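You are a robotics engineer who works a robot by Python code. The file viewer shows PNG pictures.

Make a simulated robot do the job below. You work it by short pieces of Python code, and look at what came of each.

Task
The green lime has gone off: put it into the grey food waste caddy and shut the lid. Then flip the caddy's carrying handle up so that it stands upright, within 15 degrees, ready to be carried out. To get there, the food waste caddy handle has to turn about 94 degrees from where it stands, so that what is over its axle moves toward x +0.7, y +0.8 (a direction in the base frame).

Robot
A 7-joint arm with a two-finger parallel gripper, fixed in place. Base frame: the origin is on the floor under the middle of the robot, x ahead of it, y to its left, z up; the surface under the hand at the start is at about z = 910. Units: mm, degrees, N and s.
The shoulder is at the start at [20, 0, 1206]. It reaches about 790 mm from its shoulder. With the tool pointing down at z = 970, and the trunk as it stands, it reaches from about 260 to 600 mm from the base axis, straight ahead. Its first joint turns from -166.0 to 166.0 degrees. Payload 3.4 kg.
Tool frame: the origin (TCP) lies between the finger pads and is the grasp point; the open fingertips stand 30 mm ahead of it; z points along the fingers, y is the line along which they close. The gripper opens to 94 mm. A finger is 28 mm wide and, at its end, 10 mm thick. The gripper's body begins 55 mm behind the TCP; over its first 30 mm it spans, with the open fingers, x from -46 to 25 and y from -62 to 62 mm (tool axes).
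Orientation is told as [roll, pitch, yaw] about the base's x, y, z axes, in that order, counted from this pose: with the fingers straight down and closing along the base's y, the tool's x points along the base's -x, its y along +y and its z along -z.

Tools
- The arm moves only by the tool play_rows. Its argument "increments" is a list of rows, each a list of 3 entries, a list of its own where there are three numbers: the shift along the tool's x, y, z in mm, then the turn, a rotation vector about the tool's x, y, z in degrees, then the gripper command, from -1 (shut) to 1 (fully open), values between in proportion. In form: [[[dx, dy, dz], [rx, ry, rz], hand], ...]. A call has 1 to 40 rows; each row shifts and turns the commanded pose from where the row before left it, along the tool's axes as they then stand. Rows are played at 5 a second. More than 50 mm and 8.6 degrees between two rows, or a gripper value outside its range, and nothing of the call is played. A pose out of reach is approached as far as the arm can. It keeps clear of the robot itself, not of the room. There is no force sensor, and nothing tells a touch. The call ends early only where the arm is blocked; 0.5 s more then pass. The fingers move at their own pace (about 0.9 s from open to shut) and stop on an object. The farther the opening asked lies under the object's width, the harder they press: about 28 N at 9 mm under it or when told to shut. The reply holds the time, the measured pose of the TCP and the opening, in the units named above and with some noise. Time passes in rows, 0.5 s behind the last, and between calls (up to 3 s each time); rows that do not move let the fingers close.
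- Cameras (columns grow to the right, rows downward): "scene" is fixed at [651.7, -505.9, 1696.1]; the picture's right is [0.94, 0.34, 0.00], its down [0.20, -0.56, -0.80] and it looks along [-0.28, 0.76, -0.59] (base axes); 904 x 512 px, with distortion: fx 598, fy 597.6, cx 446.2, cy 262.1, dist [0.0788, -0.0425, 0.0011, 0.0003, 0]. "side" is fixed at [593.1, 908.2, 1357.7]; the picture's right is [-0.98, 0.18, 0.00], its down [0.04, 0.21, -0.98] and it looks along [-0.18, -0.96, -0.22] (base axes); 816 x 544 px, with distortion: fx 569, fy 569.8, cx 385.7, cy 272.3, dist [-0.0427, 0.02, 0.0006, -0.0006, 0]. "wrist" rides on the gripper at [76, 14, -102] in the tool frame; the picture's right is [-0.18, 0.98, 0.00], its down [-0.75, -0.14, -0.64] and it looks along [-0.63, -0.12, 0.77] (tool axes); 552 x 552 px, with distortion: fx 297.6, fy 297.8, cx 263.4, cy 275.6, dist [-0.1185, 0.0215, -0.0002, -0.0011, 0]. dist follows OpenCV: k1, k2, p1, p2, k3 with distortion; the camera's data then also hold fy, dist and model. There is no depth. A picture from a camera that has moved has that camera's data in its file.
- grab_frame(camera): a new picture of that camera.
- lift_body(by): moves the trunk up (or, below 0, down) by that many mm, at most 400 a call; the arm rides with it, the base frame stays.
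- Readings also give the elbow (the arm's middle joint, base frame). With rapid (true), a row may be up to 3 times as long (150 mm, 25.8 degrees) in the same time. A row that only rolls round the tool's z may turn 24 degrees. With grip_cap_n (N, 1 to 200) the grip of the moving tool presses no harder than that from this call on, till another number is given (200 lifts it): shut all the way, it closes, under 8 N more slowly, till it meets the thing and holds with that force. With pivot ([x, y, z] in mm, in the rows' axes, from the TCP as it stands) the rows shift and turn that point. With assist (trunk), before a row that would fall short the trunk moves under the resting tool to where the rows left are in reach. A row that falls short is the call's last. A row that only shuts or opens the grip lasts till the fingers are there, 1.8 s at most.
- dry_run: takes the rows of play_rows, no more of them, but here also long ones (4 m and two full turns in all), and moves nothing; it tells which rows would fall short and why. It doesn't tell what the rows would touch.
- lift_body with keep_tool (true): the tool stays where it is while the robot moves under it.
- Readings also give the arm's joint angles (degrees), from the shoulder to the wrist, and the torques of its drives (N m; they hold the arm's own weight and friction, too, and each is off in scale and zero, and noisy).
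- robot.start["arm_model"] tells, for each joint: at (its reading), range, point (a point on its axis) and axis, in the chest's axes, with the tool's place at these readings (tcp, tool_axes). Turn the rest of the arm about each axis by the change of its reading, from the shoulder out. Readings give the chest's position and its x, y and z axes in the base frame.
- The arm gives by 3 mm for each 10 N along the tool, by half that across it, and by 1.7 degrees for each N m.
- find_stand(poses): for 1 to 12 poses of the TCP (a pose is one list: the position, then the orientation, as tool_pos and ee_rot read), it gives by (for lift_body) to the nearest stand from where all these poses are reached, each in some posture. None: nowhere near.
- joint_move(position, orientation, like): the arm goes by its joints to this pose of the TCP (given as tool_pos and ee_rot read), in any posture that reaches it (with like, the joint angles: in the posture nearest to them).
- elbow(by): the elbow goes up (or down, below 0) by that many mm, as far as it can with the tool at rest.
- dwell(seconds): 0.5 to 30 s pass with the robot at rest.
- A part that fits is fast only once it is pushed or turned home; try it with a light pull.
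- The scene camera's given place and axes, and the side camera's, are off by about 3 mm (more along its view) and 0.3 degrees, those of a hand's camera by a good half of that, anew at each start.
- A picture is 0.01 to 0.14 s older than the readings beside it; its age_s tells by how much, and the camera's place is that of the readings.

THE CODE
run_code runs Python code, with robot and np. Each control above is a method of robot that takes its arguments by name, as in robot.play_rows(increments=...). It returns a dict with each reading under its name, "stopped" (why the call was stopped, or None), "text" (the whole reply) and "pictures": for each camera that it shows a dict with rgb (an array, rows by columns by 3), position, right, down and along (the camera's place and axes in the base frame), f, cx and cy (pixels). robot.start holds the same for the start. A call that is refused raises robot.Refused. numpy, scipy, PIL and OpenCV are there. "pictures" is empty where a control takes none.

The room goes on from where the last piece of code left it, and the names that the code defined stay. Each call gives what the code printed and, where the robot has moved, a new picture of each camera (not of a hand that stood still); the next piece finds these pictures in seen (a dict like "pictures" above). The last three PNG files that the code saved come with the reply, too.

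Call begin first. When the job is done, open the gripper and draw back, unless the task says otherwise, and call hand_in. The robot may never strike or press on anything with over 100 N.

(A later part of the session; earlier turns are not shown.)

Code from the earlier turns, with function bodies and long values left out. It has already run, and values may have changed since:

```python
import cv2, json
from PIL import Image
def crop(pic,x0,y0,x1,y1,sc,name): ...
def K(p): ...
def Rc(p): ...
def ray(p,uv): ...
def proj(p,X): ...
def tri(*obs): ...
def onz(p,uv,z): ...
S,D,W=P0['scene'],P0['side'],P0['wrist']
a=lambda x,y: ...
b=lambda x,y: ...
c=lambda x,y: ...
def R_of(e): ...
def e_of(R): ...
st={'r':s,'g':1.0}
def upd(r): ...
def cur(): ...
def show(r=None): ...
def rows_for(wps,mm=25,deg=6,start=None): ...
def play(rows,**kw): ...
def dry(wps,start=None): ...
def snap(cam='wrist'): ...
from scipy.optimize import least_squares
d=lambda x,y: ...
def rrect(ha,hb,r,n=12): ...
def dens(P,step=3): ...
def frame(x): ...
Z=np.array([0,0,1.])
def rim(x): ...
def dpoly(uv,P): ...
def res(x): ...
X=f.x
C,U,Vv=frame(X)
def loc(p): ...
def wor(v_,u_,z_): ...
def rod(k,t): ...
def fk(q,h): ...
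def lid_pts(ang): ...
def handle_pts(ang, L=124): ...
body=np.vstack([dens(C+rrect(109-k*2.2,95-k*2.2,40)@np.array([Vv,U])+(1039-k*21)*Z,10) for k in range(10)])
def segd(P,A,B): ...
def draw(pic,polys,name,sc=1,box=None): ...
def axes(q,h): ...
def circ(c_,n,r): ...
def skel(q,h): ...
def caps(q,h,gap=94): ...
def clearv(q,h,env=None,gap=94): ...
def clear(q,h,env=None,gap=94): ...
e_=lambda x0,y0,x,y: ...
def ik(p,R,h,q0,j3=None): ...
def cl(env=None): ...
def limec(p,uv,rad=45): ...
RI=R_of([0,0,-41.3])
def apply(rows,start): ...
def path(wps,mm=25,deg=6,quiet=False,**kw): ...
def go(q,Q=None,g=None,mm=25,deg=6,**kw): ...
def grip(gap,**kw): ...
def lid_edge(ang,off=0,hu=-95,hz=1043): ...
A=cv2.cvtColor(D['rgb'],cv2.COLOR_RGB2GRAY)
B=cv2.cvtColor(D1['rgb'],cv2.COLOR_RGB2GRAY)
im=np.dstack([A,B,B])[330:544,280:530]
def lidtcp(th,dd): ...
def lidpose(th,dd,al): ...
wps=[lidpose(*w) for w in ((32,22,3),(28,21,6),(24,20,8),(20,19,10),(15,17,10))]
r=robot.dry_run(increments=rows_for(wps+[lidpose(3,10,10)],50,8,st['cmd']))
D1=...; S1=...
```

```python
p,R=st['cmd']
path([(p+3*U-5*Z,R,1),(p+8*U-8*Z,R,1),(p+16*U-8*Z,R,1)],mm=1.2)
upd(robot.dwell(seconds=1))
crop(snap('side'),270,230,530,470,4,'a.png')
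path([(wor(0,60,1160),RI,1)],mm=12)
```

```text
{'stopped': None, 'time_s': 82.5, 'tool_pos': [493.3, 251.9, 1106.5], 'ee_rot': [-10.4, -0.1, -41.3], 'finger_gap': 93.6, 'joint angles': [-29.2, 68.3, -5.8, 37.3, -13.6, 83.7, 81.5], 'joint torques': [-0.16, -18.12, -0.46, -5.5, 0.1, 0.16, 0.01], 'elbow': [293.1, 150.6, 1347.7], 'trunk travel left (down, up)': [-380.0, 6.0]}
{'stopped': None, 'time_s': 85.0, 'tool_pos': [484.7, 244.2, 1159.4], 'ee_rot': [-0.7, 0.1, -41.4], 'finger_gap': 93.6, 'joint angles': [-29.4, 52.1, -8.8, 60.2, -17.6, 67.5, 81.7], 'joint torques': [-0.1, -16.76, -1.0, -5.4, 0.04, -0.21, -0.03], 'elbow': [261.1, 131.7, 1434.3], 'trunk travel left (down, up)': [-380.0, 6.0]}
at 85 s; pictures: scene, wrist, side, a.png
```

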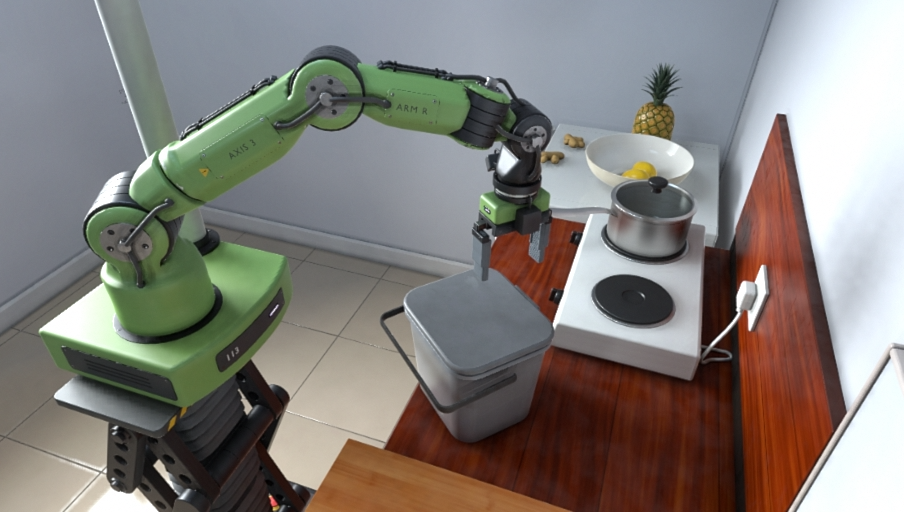

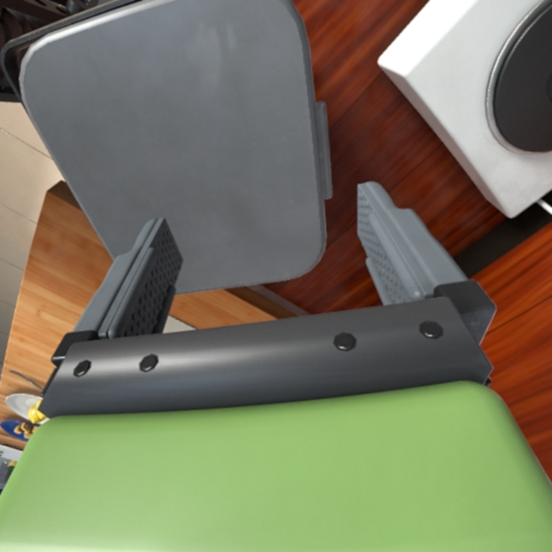

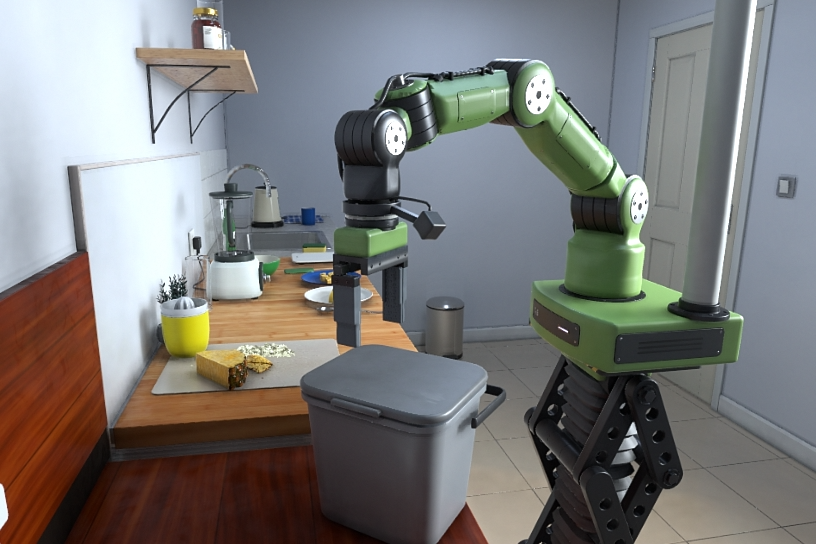

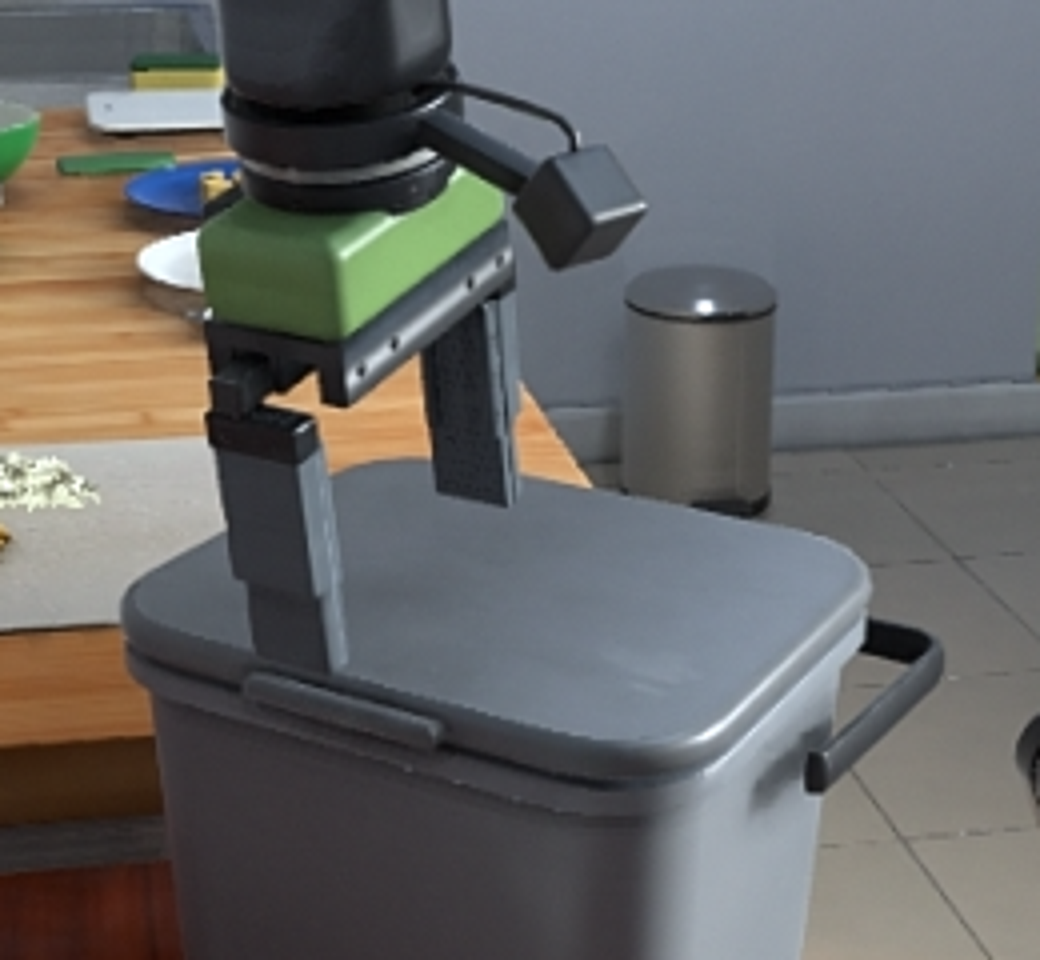

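```python
path([(wor(0,-125,1150),RI,1)],mm=20)
def avg(cam,n=4):
    ps=[snap(cam) for _ in range(n)];p=dict(ps[-1]);p['rgb']=np.mean([q['rgb'].astype(float) for q in ps],0).round().astype(np.uint8);return p
S2,D2,W2=avg('scene'),avg('side'),snap()
crop(S2,370,290,570,430,6,'a.png');crop(D2,290,335,520,450,5.5,'b.png');crop(W2,100,0,552,340,2.5,'c.png')
```

```text
{'stopped': None, 'time_s': 87.5, 'tool_pos': [363.2, 106.7, 1152.0], 'ee_rot': [-0.4, -0.1, -41.3], 'finger_gap': 93.6, 'joint angles': [-38.9, 28.5, -33.3, 115.5, -19.2, 38.7, 62.5], 'joint torques': [-0.41, -10.38, -1.72, -4.41, -0.03, -0.04, 0.01], 'elbow': [170.1, 98.2, 1531.8], 'trunk travel left (down, up)': [-380.0, 6.0]}
at 87 s; pictures: scene, wrist, side, a.png, b.png, c.png
```

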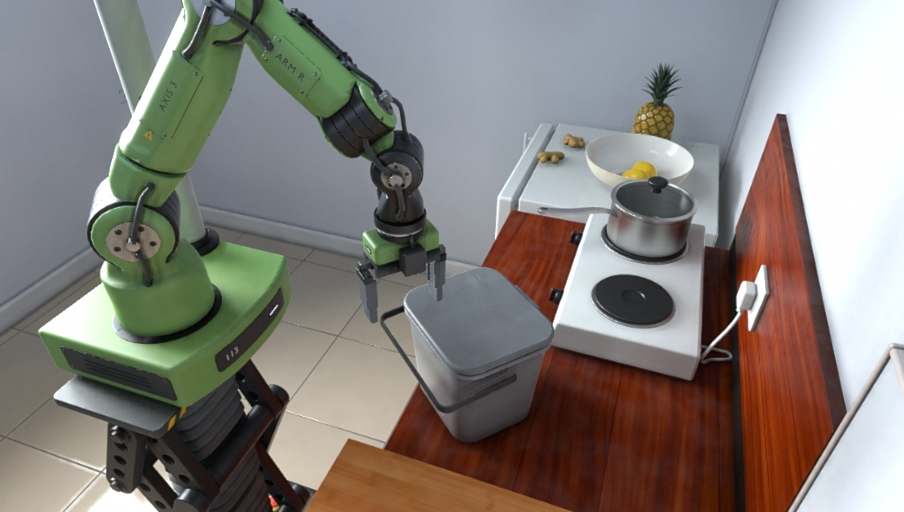

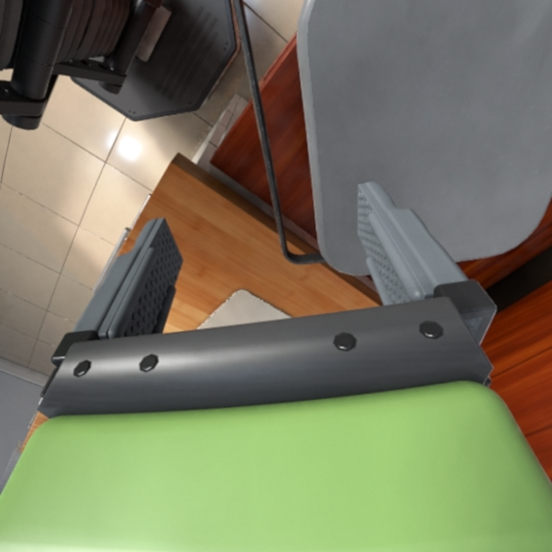

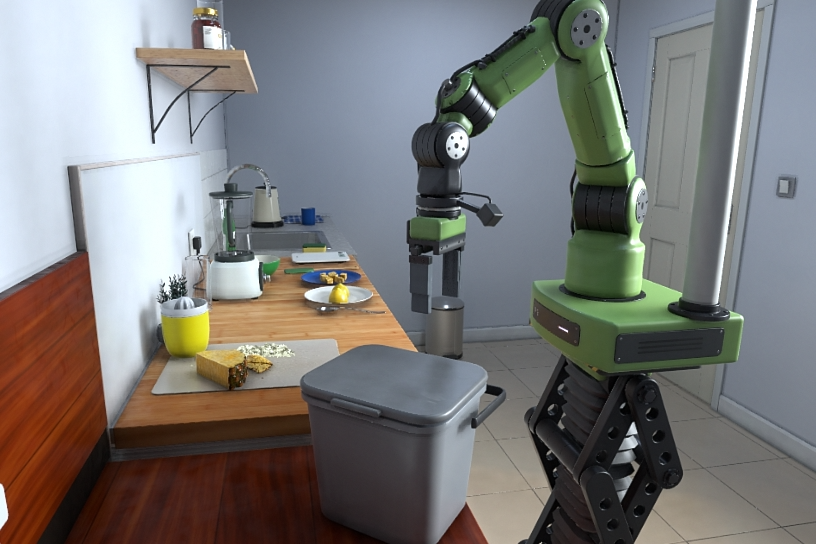

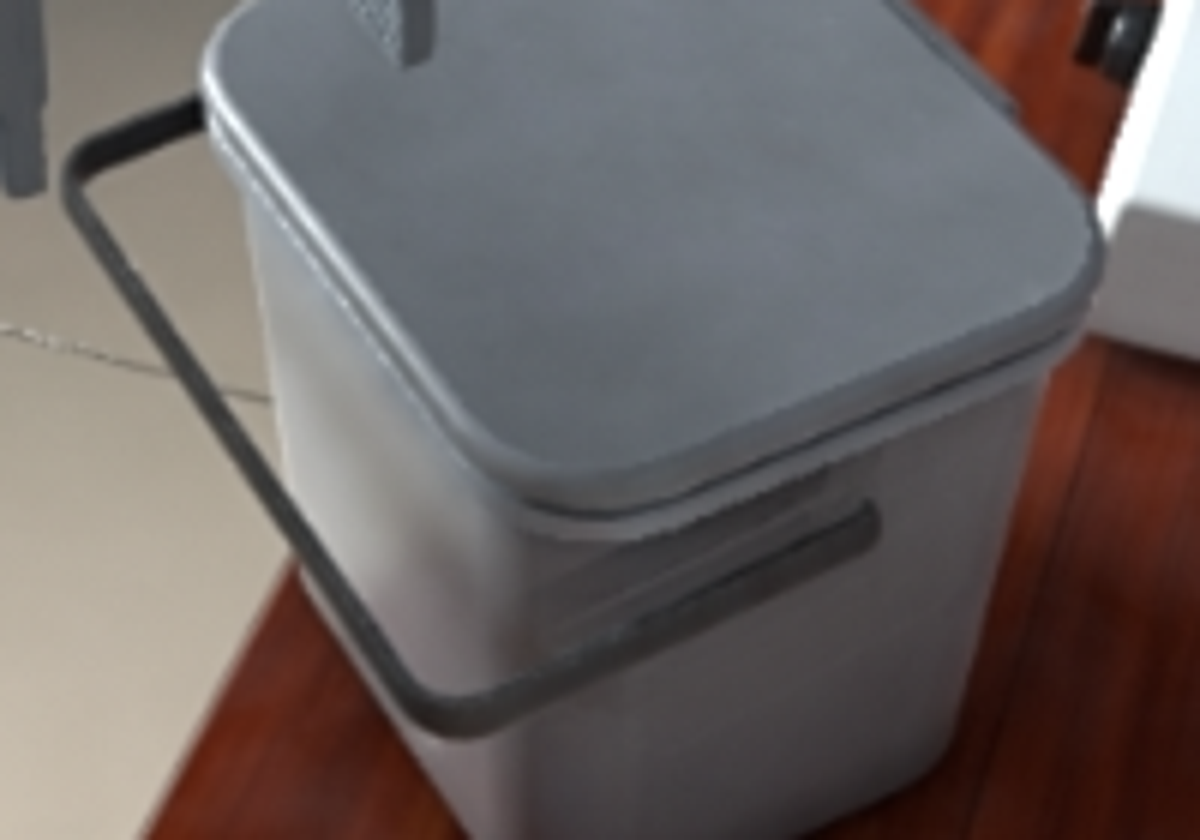

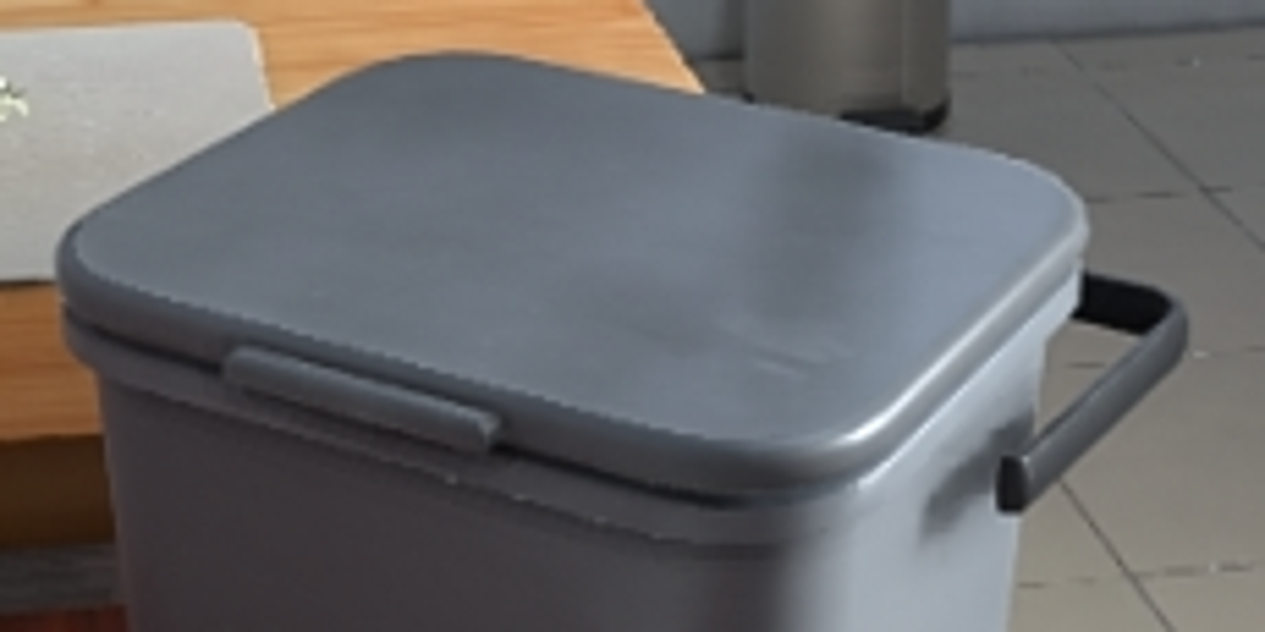

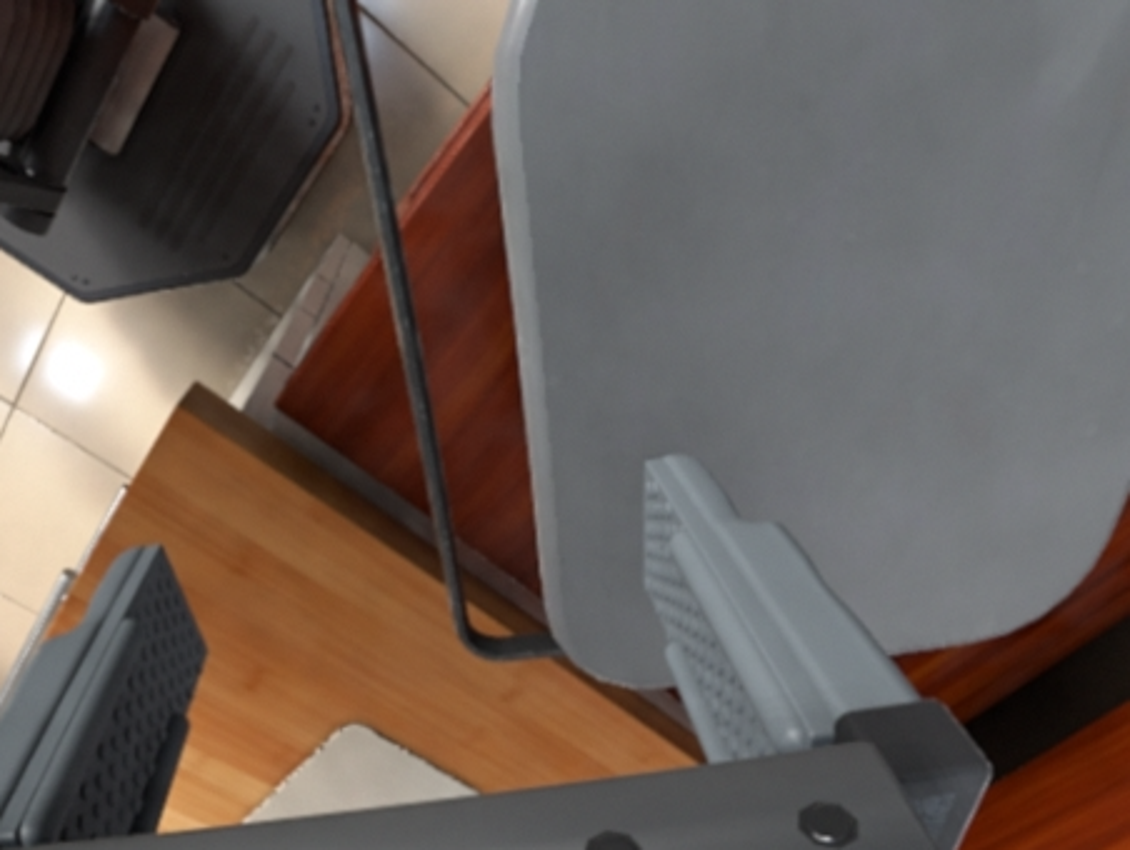

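```python
a2=lambda x,y:(370+(x+.5)/6-.5,290+(y+.5)/6-.5)
b2=lambda x,y:(290+(x+.5)/5.5-.5,335+(y+.5)/5.5-.5)
c2=lambda x,y:(100+(x+.5)/2.5-.5,(y+.5)/2.5-.5)
def hmodel(x,ang=None):
    # x: cx,cy,yaw,pivot z,L,half width,angle
    Cc,u,v=frame(x);an=np.radians(x[6] if ang is None else ang);e=-u*np.cos(an)+Z*np.sin(an);o=Cc+x[3]*Z;L,w,r=x[4],x[5],14
    P=[(-w,-4)]+[(-w+r-r*np.cos(t),L-r+r*np.sin(t)) for t in np.linspace(0,np.pi/2,6)]+[(w-r+r*np.sin(t),L-r+r*np.cos(t)) for t in np.linspace(0,np.pi/2,6)]+[(w,-4)]
    return np.array([o+i*v+j*e for i,j in P])
hobs=[(S2,[a2(*p) for p in [(190,113),(130,138),(110,245),(200,385),(300,540),(385,665),(540,683),(700,601),(850,526)]]),
(D2,[b2(*p) for p in [(1100,298),(1150,370),(1090,425),(1035,475)]]),
(W2,[c2(*p) for p in [(346,10),(372,150),(400,290),(425,430),(452,580),(520,648)]])]
ends=[(S2,a2(872,520),-1),(D2,b2(1010,485),0)]
def hres(x):
    M=hmodel(x)
    return [dpoly(np.array(uv),proj(p,dens(M,10))) for p,l in hobs for uv in l]+[t for p,uv,k in ends for t in (proj(p,M[k])[0]-uv)*0.5]+[(x[6]+4)*0.5]
f=least_squares(hres,[447,200,48.7,1014,123,118,-4]);HX=f.x;print(HX.round(1),np.round(f.fun,1))
print('bar mid',loc((hmodel(HX)[6]+hmodel(HX)[7])/2))
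def hpose(phi,beta,depth,x=None):
    x=HX if x is None else x
    Cc,u,v=frame(x);an=np.radians(phi);bar=Cc+x[3]*Z+x[4]*(-u*np.cos(an)+Z*np.sin(an))
    b_=np.radians(beta);z=np.sin(b_)*u-np.cos(b_)*Z;y=np.cos(b_)*u+np.sin(b_)*Z
    return bar-(30-depth)*z,np.column_stack([np.cross(y,z),y,z])
lidshut=lid_pts(0);lidshut=lidshut+[0,0,8]+2*U
ENV3=np.vstack([lidshut,body])
q=np.array(st['r']['joint angles'])
for phi,beta,dp in ((-4,65,-40),(-4,65,11),(25,65,11),(60,30,13),(90,0,15)):
    p,R=hpose(phi,beta,dp);q,e=ik(p,R,1260,q);print(phi,p.round(),q.round(),round(e,1),fk(q,1260)[2][[3,5]].round().tolist(),{k:v for k,v in clear(q,1260,ENV3,20).items()})
```

```text
[ 444.2  198.3   48.5 1012.6  123.3  116.4   -4.2] [ 0.4  0.5  0.5  0.1  0.7  0.5  0.2  0.4  0.7  0.5  0.3  0.4  0.4  0.
  0.3  0.4  0.2  0.2  0.7  0.3 -0.1  0.7  0.2 -0.1]
bar mid [  -1.6 -123.5 1003.6]
-4 [ 321.   59. 1034.] [ 70.  88.  34. 147. -29. -24. -37.] 0.0 [[150.0, -296.0, 1244.0], [198.0, -81.0, 1120.0]] {'upper': (360, 316), 'elbow': (452, 315), 'fore': (314, 216), 'j5': (312, 200), 'j6': (247, 191), 'wrist': (172, 148), 'body': (125, 94), 'box': (131, 127), 'cam': (170, 185), 'f1': (57, 99), 'f2': (71, 99)}
-4 [ 351.   93. 1012.] [ 60.  93.  37. 141. -29. -30. -34.] 0.0 [[195.0, -268.0, 1215.0], [228.0, -46.0, 1099.0]] {'upper': (357, 272), 'elbow': (395, 268), 'fore': (262, 177), 'j5': (258, 162), 'j6': (197, 156), 'wrist': (123, 119), 'body': (74, 68), 'box': (83, 107), 'cam': (121, 158), 'f1': (13, 99), 'f2': (27, 99)}
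25 [ 359.  102. 1073.] [ 56.  80.  41. 147. -30. -34. -23.] 0.0 [[219.0, -253.0, 1290.0], [236.0, -38.0, 1159.0]] {'upper': (359, 337), 'elbow': (408, 328), 'fore': (265, 230), 'j5': (257, 218), 'j6': (209, 207), 'wrist': (129, 179), 'body': (88, 129), 'box': (86, 169), 'cam': (131, 214), 'f1': (17, 99), 'f2': (13, 99)}
60 [ 398.  146. 1134.] [ 23.  36.  49. 128.   9.   0.  53.] 0.0 [[220.0, -58.0, 1508.0], [330.0, 69.0, 1312.0]] {'upper': (360, 400), 'elbow': (467, 544), 'fore': (301, 423), 'j5': (302, 418), 'j6': (232, 359), 'wrist': (158, 307), 'body': (108, 252), 'box': (118, 274), 'cam': (165, 341), 'f1': (61, 99), 'f2': (47, 99)}
90 [ 444.  198. 1151.] [-13.  45.  28.  82.  33.  52.  48.] 0.0 [[257.0, 74.0, 1468.0], [444.0, 198.0, 1356.0]] {'upper': (338, 400), 'elbow': (379, 504), 'fore': (307, 482), 'j5': (293, 469), 'j6': (267, 440), 'wrist': (187, 376), 'body': (146, 326), 'box': (144, 330), 'cam': (188, 389), 'f1': (69, 99), 'f2': (69, 99)}
at 87 s; pictures: none, as the robot has not moved
```

```python
def hp(phi,beta,depth,g,v=35):
    p,R=hpose(phi,beta,depth);return (p+v*Vv,R,g/47-1)
pre=[(wor(35,-170,1130),hp(-4,25,0,20)[1],20/47-1),(hp(-4,60,-45,20)[0]+[0,0,35],hp(-4,60,-45,20)[1],20/47-1),hp(-4,62,-35,20)]
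arc=[hp(-4,62,11,20),hp(10,62,11,20),hp(28,62,11,20),hp(45,45,13,20),hp(60,30,15,20),hp(75,15,15,20),hp(90,0,15,20)]
rows=rows_for(pre+arc,50,8.5,st['cmd']);print(len(rows))
r=robot.dry_run(increments=rows);print(r['text'])
q=np.array(st['r']['joint angles'])
for w in pre+arc:
    q,e=ik(w[0],w[1],1260,q);print(w[0].round(),q.round(),round(e,1),fk(q,1260)[2][[3,5]].round().tolist(),min(min(v) for v in clear(q,1260,ENV3,20).values()))
```

```text
21
every row is in reach
[ 360.   47. 1130.] [-17.  28. -36. 136. -39.   6.  36.] 0.0 [[192.0, 31.0, 1533.0], [302.0, -18.0, 1316.0]] 76
[ 346.   34. 1076.] [ 52.  62.  15. 147. -49. -17. -23.] 0.0 [[213.0, -230.0, 1380.0], [229.0, -99.0, 1179.0]] 65
[ 351.   40. 1034.] [ 52.  74.  15. 142. -50. -18. -29.] 0.0 [[223.0, -245.0, 1319.0], [231.0, -96.0, 1131.0]] 50
[ 378.   70. 1013.] [ 45.  78.  18. 136. -50. -24. -24.] 0.0 [[256.0, -218.0, 1295.0], [258.0, -65.0, 1109.0]] 12
[ 379.   72. 1043.] [ 44.  72.  19. 139. -49. -24. -21.] 0.0 [[254.0, -212.0, 1329.0], [259.0, -64.0, 1139.0]] 10
[ 387.   81. 1079.] [ 41.  64.  20. 141. -48. -25. -13.] 0.0 [[255.0, -191.0, 1374.0], [267.0, -55.0, 1176.0]] 12
[ 405.  101. 1112.] [ 23.  40.  19. 136. -27. -17.  28.] 0.0 [[235.0, -80.0, 1488.0], [309.0, -8.0, 1257.0]] 25
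[ 425.  123. 1132.] [ 10.  32.  20. 122. -10.   5.  49.] 0.0 [[217.0, -22.0, 1516.0], [357.0, 47.0, 1310.0]] 46
[ 447.  148. 1146.] [ -2.  35.  19. 104.   4.  30.  56.] 0.0 [[229.0, 20.0, 1506.0], [412.0, 109.0, 1344.0]] 61
[ 470.  175. 1151.] [-17.  45.  10.  78.  13.  57.  55.] 0.0 [[257.0, 81.0, 1465.0], [470.0, 175.0, 1356.0]] 69
at 87 s; pictures: scene, wrist, side
```

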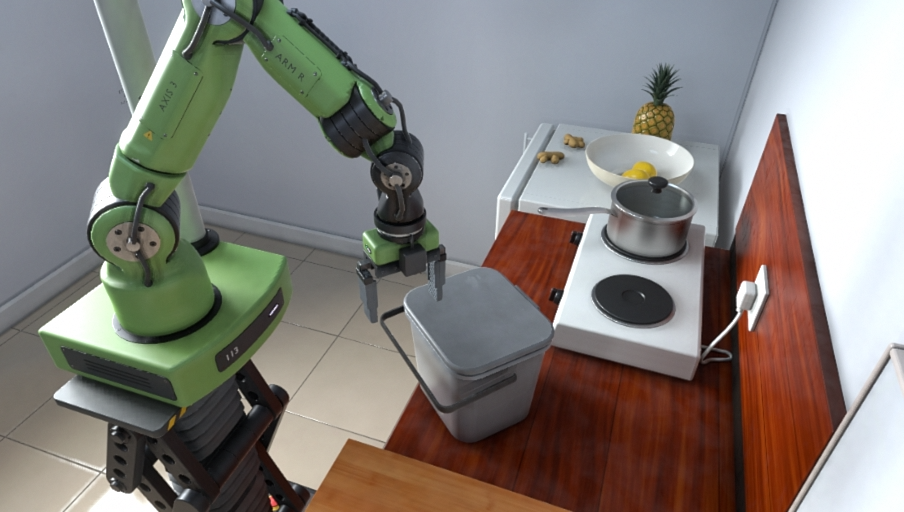

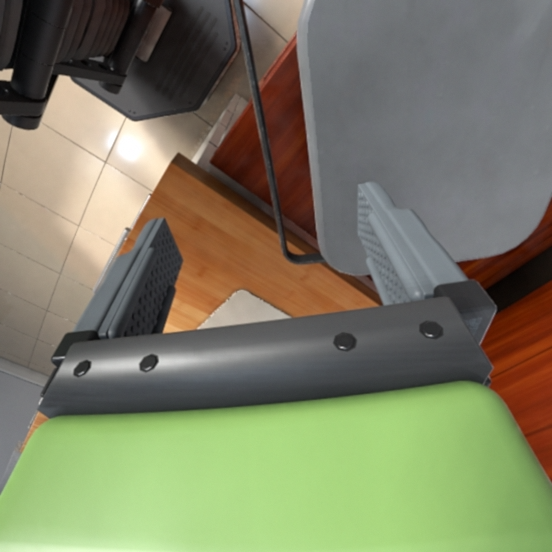

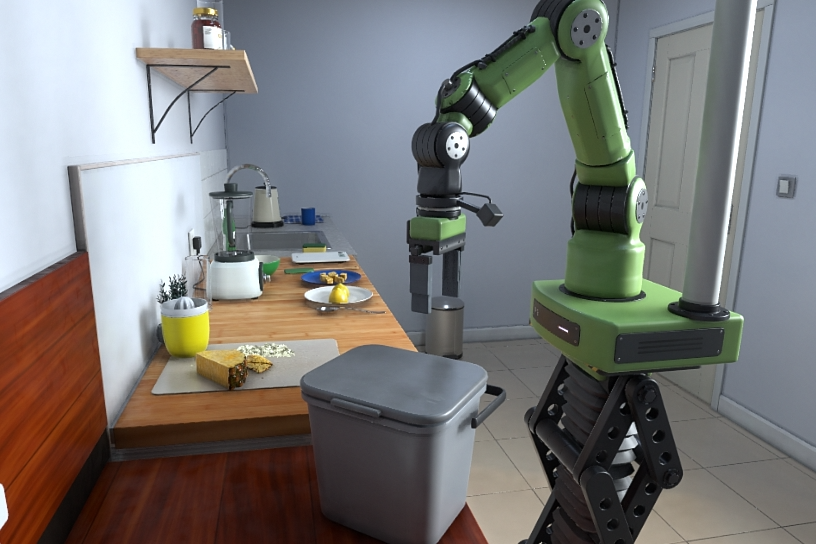

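```python
path(pre[:1],mm=15,deg=4);cl(ENV3)
path(pre[1:],mm=10,deg=3);cl(ENV3);print(st['cmd'][0].round(1),e_of(st['cmd'][1]).round(1))
W3=snap();draw(W3,[dens(hmodel(HX),5)],'a.png',2)
```

```text
{'stopped': None, 'time_s': 89.6, 'tool_pos': [359.6, 49.0, 1132.2], 'ee_rot': [24.5, -0.3, -41.3], 'finger_gap': 21.5, 'joint angles': [-17.5, 26.8, -36.6, 136.3, -37.6, 6.8, 36.4], 'joint torques': [-0.02, -8.53, -1.66, -2.86, -0.8, -0.48, -0.07], 'elbow': [184.1, 31.5, 1537.8], 'trunk travel left (down, up)': [-380.0, 6.0]}
chest 1260.0 {'upper': (360, 400), 'elbow': (463, 582), 'fore': (344, 431), 'j5': (347, 429), 'j6': (275, 364), 'wrist': (197, 299), 'body': (154, 245), 'box': (155, 261), 'cam': (196, 316), 'f1': (79, 99), 'f2': (90, 99)}
{'stopped': None, 'time_s': 94.3, 'tool_pos': [352.4, 37.7, 1035.7], 'ee_rot': [61.7, -0.4, -41.4], 'finger_gap': 20.3, 'joint angles': [68.5, 81.9, 40.5, 141.2, -20.6, -20.6, -24.1], 'joint torques': [-0.53, -9.74, 4.78, 1.82, -1.68, 0.21, 0.08], 'elbow': [158.5, -292.0, 1279.0], 'trunk travel left (down, up)': [-380.0, 6.0]}
chest 1260.6 {'upper': (360, 346), 'elbow': (462, 341), 'fore': (307, 223), 'j5': (305, 211), 'j6': (240, 185), 'wrist': (165, 149), 'body': (118, 95), 'box': (125, 134), 'cam': (163, 181), 'f1': (51, 99), 'f2': (66, 99)}
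[ 351.    40.1 1034.5] [ 62.    0.  -41.5]
at 94 s; pictures: scene, wrist, side, a.png
```

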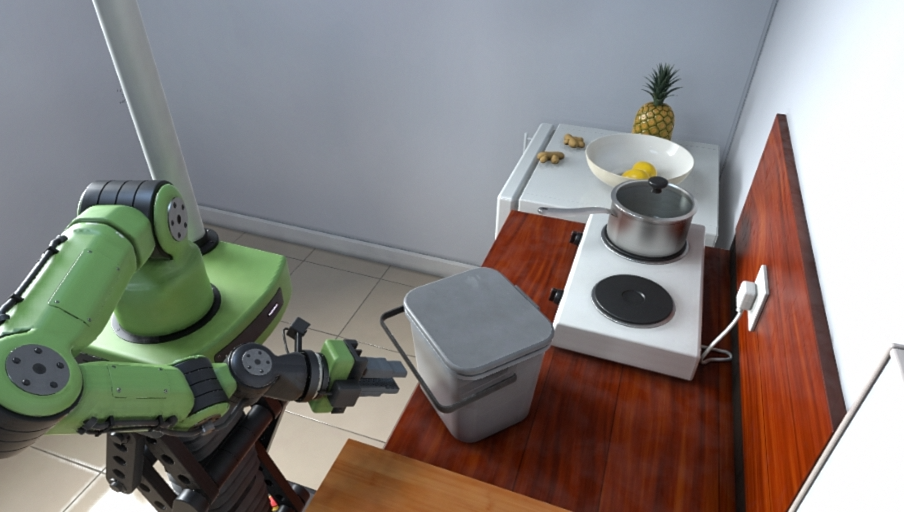

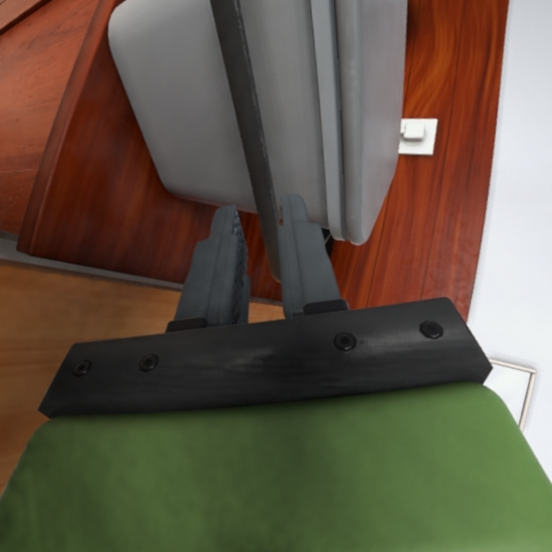

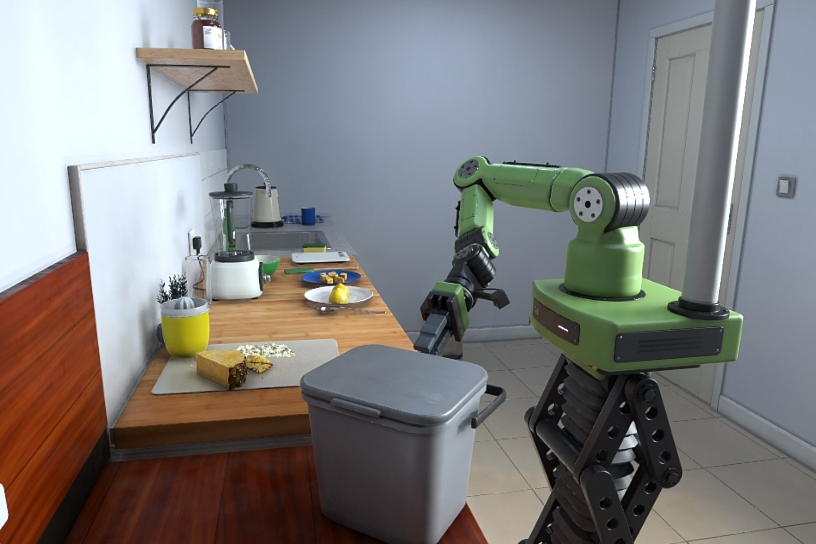

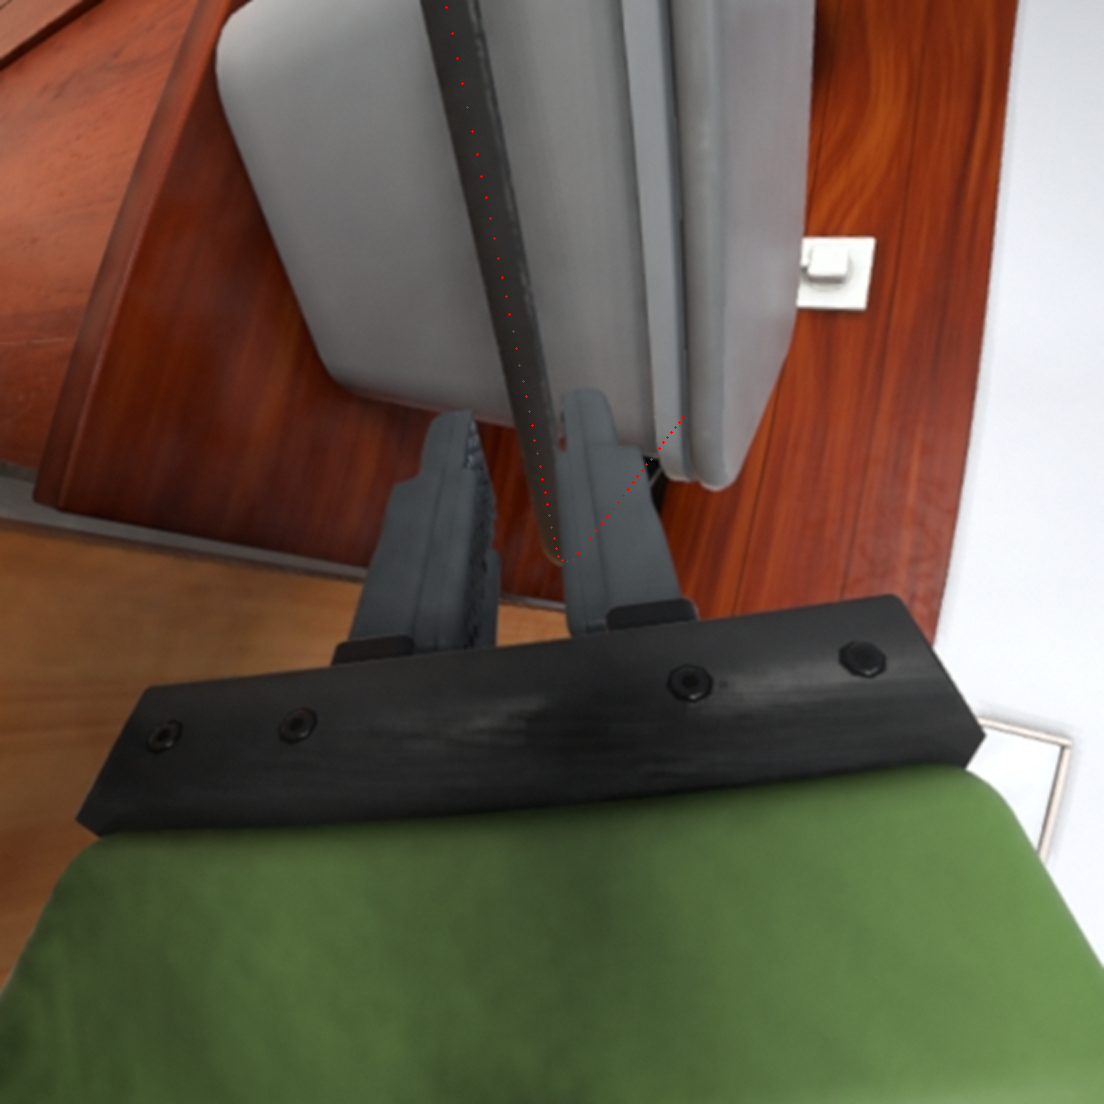

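```python
def bar_in_tool(phi):
    p,R=cur();M=hmodel(HX,phi);return (R.T@((M[6]+M[7])/2+35*Vv-p)).round(1)
print(bar_in_tool(-4.2))
path([hp(-4.2,62,-8,20)],mm=6);print(bar_in_tool(-4.2))
Image.fromarray(snap()['rgb'][100:350,150:400]).resize((1000,1000),Image.BICUBIC).save('a.png')
```

```text
[ 2.7 -0.7 66.6]
{'stopped': None, 'time_s': 95.8, 'tool_pos': [367.6, 57.1, 1023.0], 'ee_rot': [61.6, -0.1, -41.6], 'finger_gap': 20.3, 'joint angles': [64.2, 84.7, 42.3, 138.6, -19.4, -23.7, -22.1], 'joint torques': [-0.41, -10.8, 4.76, 2.33, -1.68, 0.18, 0.07], 'elbow': [180.1, -279.0, 1263.8], 'trunk travel left (down, up)': [-380.0, 6.0]}
[ 1.2 -1.1 38.9]
at 96 s; pictures: scene, wrist, side, a.png
```

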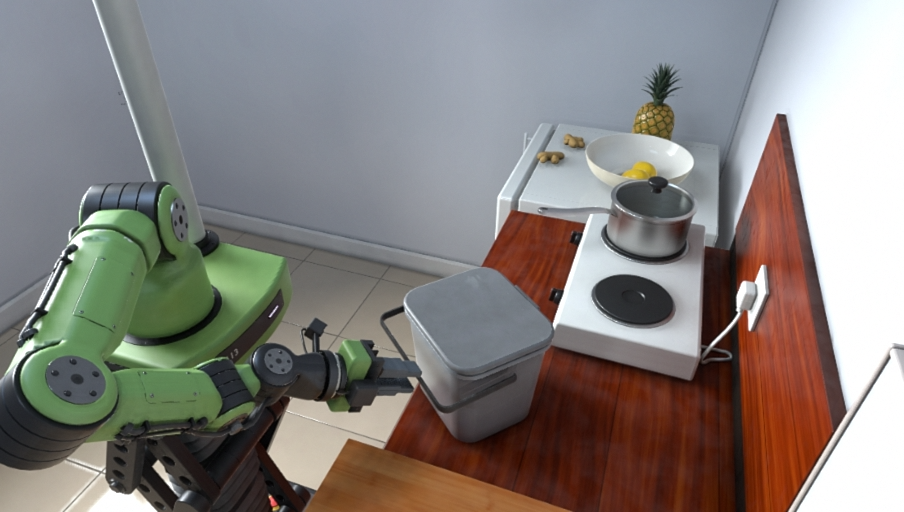

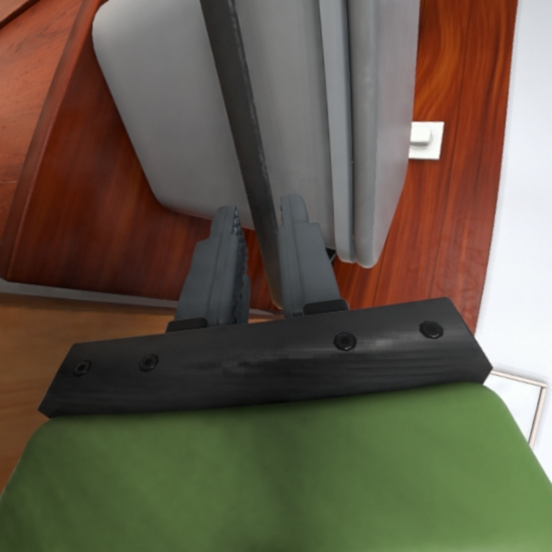

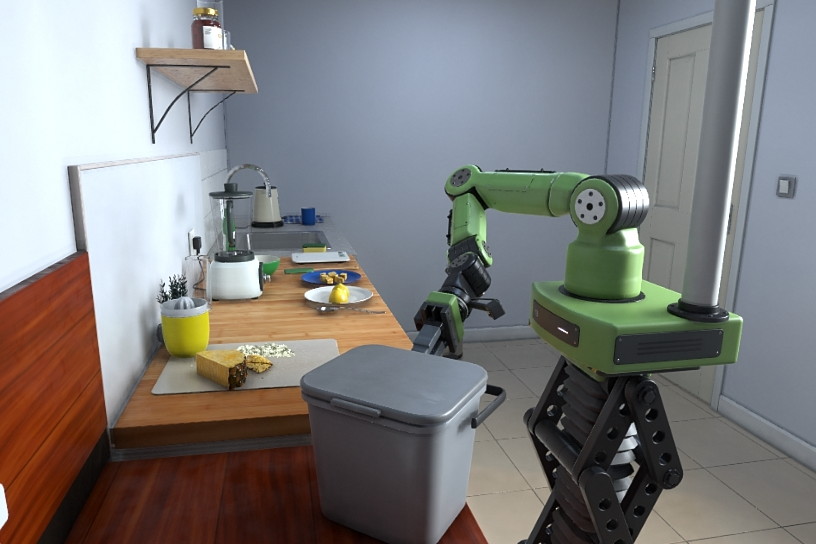

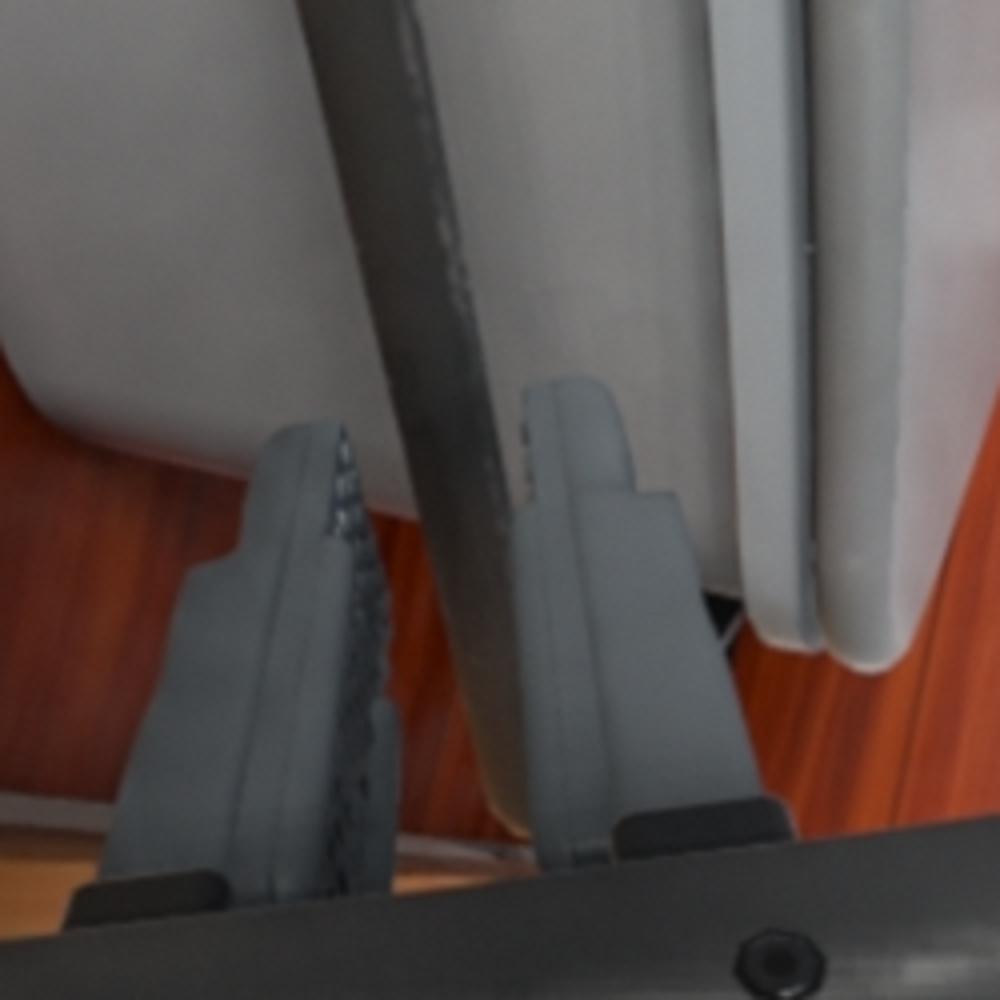

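```python
path([hp(-4.2,62,11,20)],mm=4);print(bar_in_tool(-4.2))
Image.fromarray(snap()['rgb'][100:350,150:400]).resize((1000,1000),Image.BICUBIC).save('a.png')
path([hp(f_,62,11,20) for f_ in (0,4,8,12)],mm=4);print(bar_in_tool(10))
Image.fromarray(snap()['rgb'][100:350,150:400]).resize((1000,1000),Image.BICUBIC).save('b.png')
```

```text
{'stopped': None, 'time_s': 97.3, 'tool_pos': [378.6, 71.3, 1013.5], 'ee_rot': [61.6, -0.2, -41.6], 'finger_gap': 20.3, 'joint angles': [60.9, 86.7, 42.7, 136.2, -19.5, -25.4, -21.4], 'joint torques': [0.52, -10.88, 4.64, 2.11, -1.74, 0.37, -0.02], 'elbow': [201.1, -270.0, 1252.2], 'trunk travel left (down, up)': [-380.0, 6.0]}
[ 0.  -1.3 18.6]
{'stopped': None, 'time_s': 100.1, 'tool_pos': [381.6, 73.1, 1049.8], 'ee_rot': [61.6, -0.1, -41.5], 'finger_gap': 20.5, 'joint angles': [59.9, 79.2, 45.1, 139.8, -19.3, -26.3, -14.8], 'joint torques': [-0.62, -10.89, 5.1, 1.14, -1.81, 0.27, 0.05], 'elbow': [202.4, -265.3, 1294.9], 'trunk travel left (down, up)': [-380.0, 6.0]}
[ 1.1 -7.3 19.8]
at 100 s; pictures: scene, wrist, side, a.png, b.png
```

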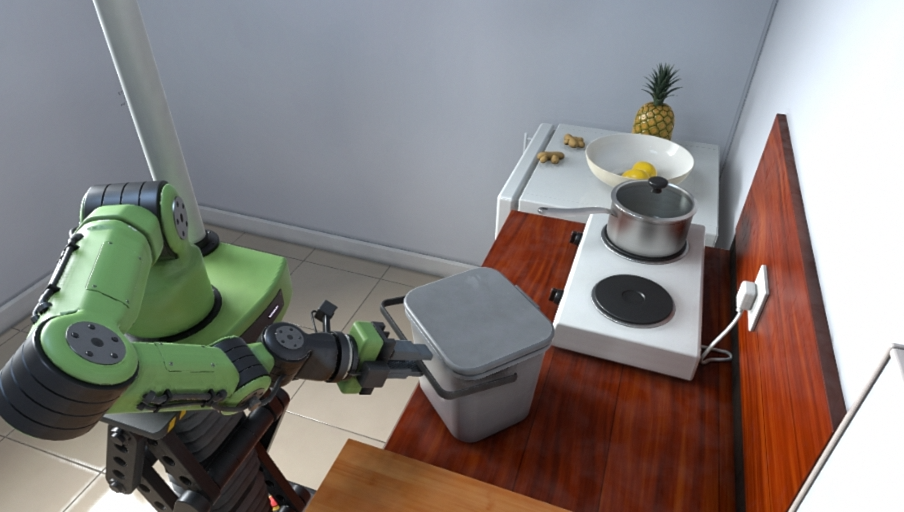

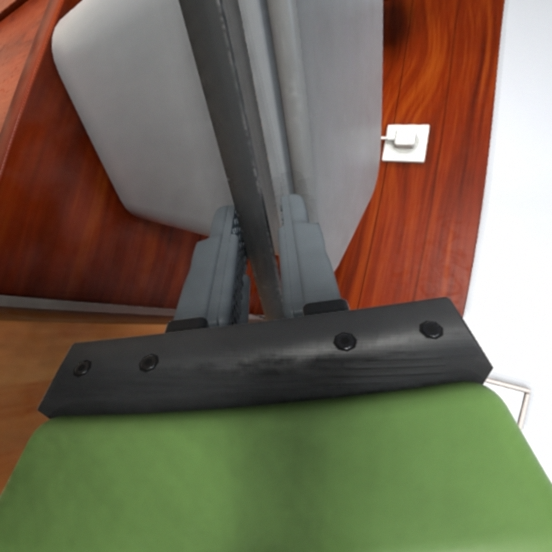

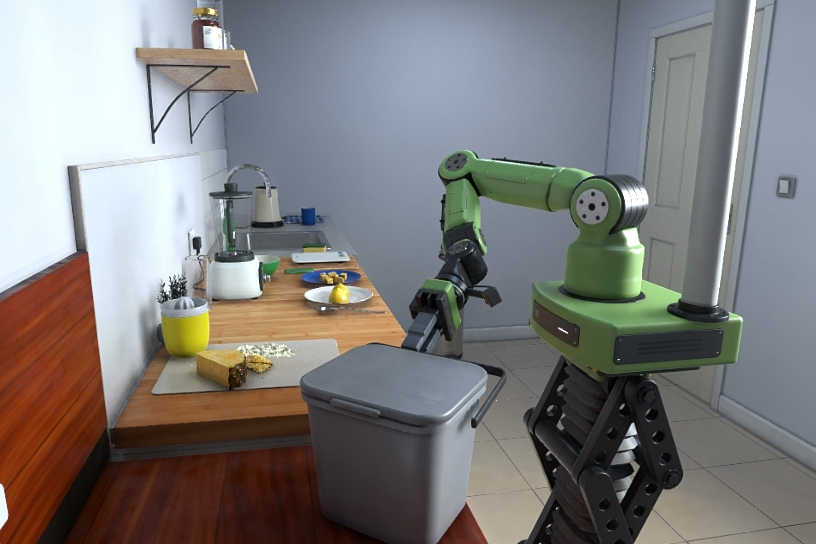

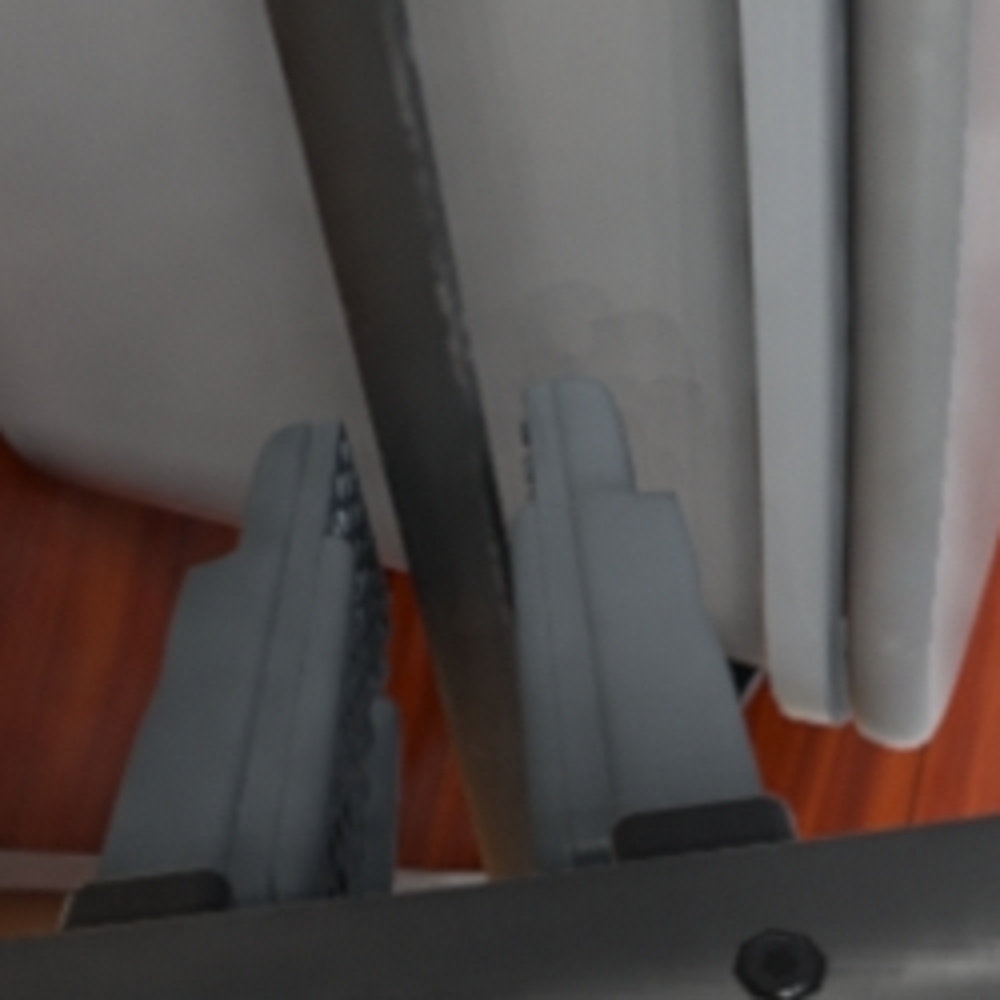

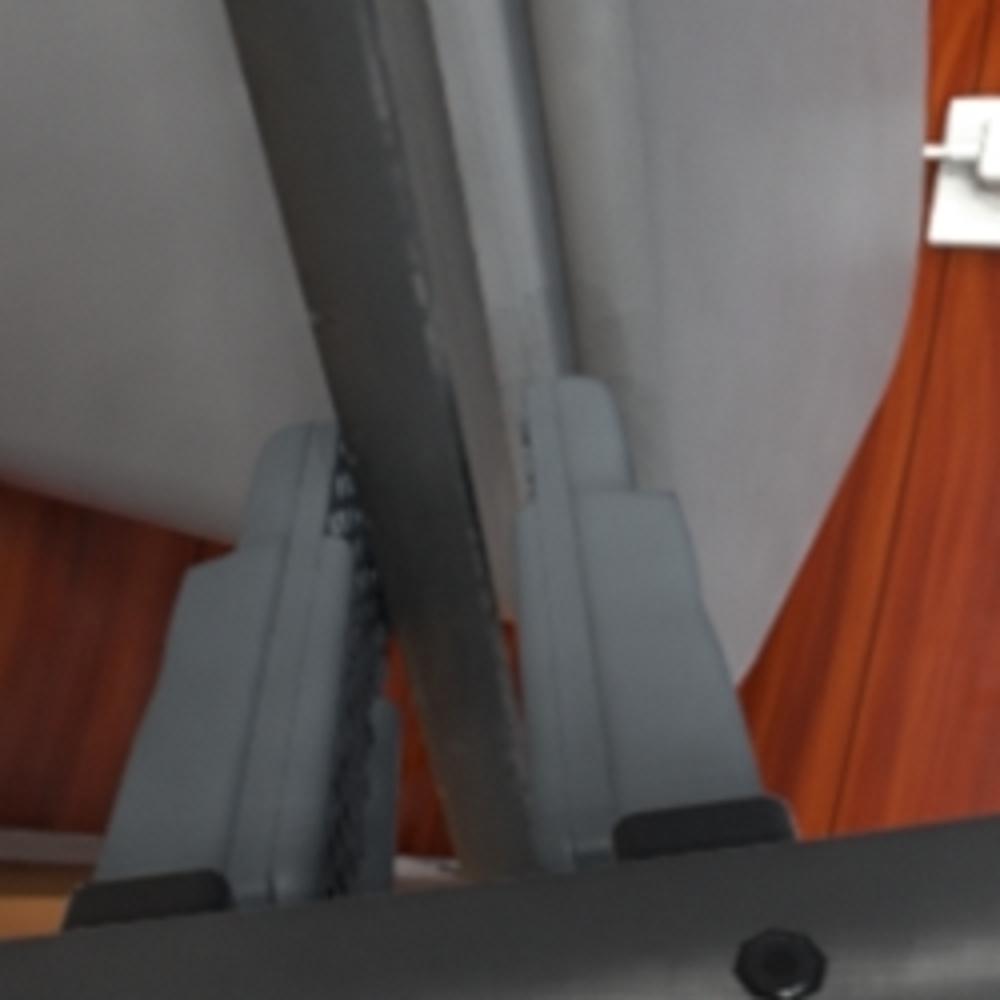

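```python
path([hp(f_,min(62,90-f_),11 if f_<36 else 12,20) for f_ in range(16,53,4)],mm=5,deg=2.1);cl(ENV3)
S3,D3=snap('scene'),snap('side')
draw(D3,[dens(hmodel(HX,50),6)],'a.png',4,(280,260,540,460))
```

```text
{'stopped': None, 'time_s': 105.1, 'tool_pos': [414.0, 110.7, 1123.9], 'ee_rot': [37.8, 0.0, -41.4], 'finger_gap': 20.5, 'joint angles': [34.4, 40.8, 48.4, 130.6, 1.3, -7.3, 40.2], 'joint torques': [-0.11, -9.88, 3.54, -2.75, -1.1, -0.73, -0.01], 'elbow': [223.8, -108.1, 1488.6], 'trunk travel left (down, up)': [-380.0, 6.0]}
chest 1258.1 {'upper': (359, 398), 'elbow': (469, 523), 'fore': (294, 394), 'j5': (297, 392), 'j6': (224, 328), 'wrist': (148, 278), 'body': (101, 223), 'box': (108, 249), 'cam': (154, 309), 'f1': (55, 99), 'f2': (37, 99)}
at 105 s; pictures: scene, wrist, side, a.png
```

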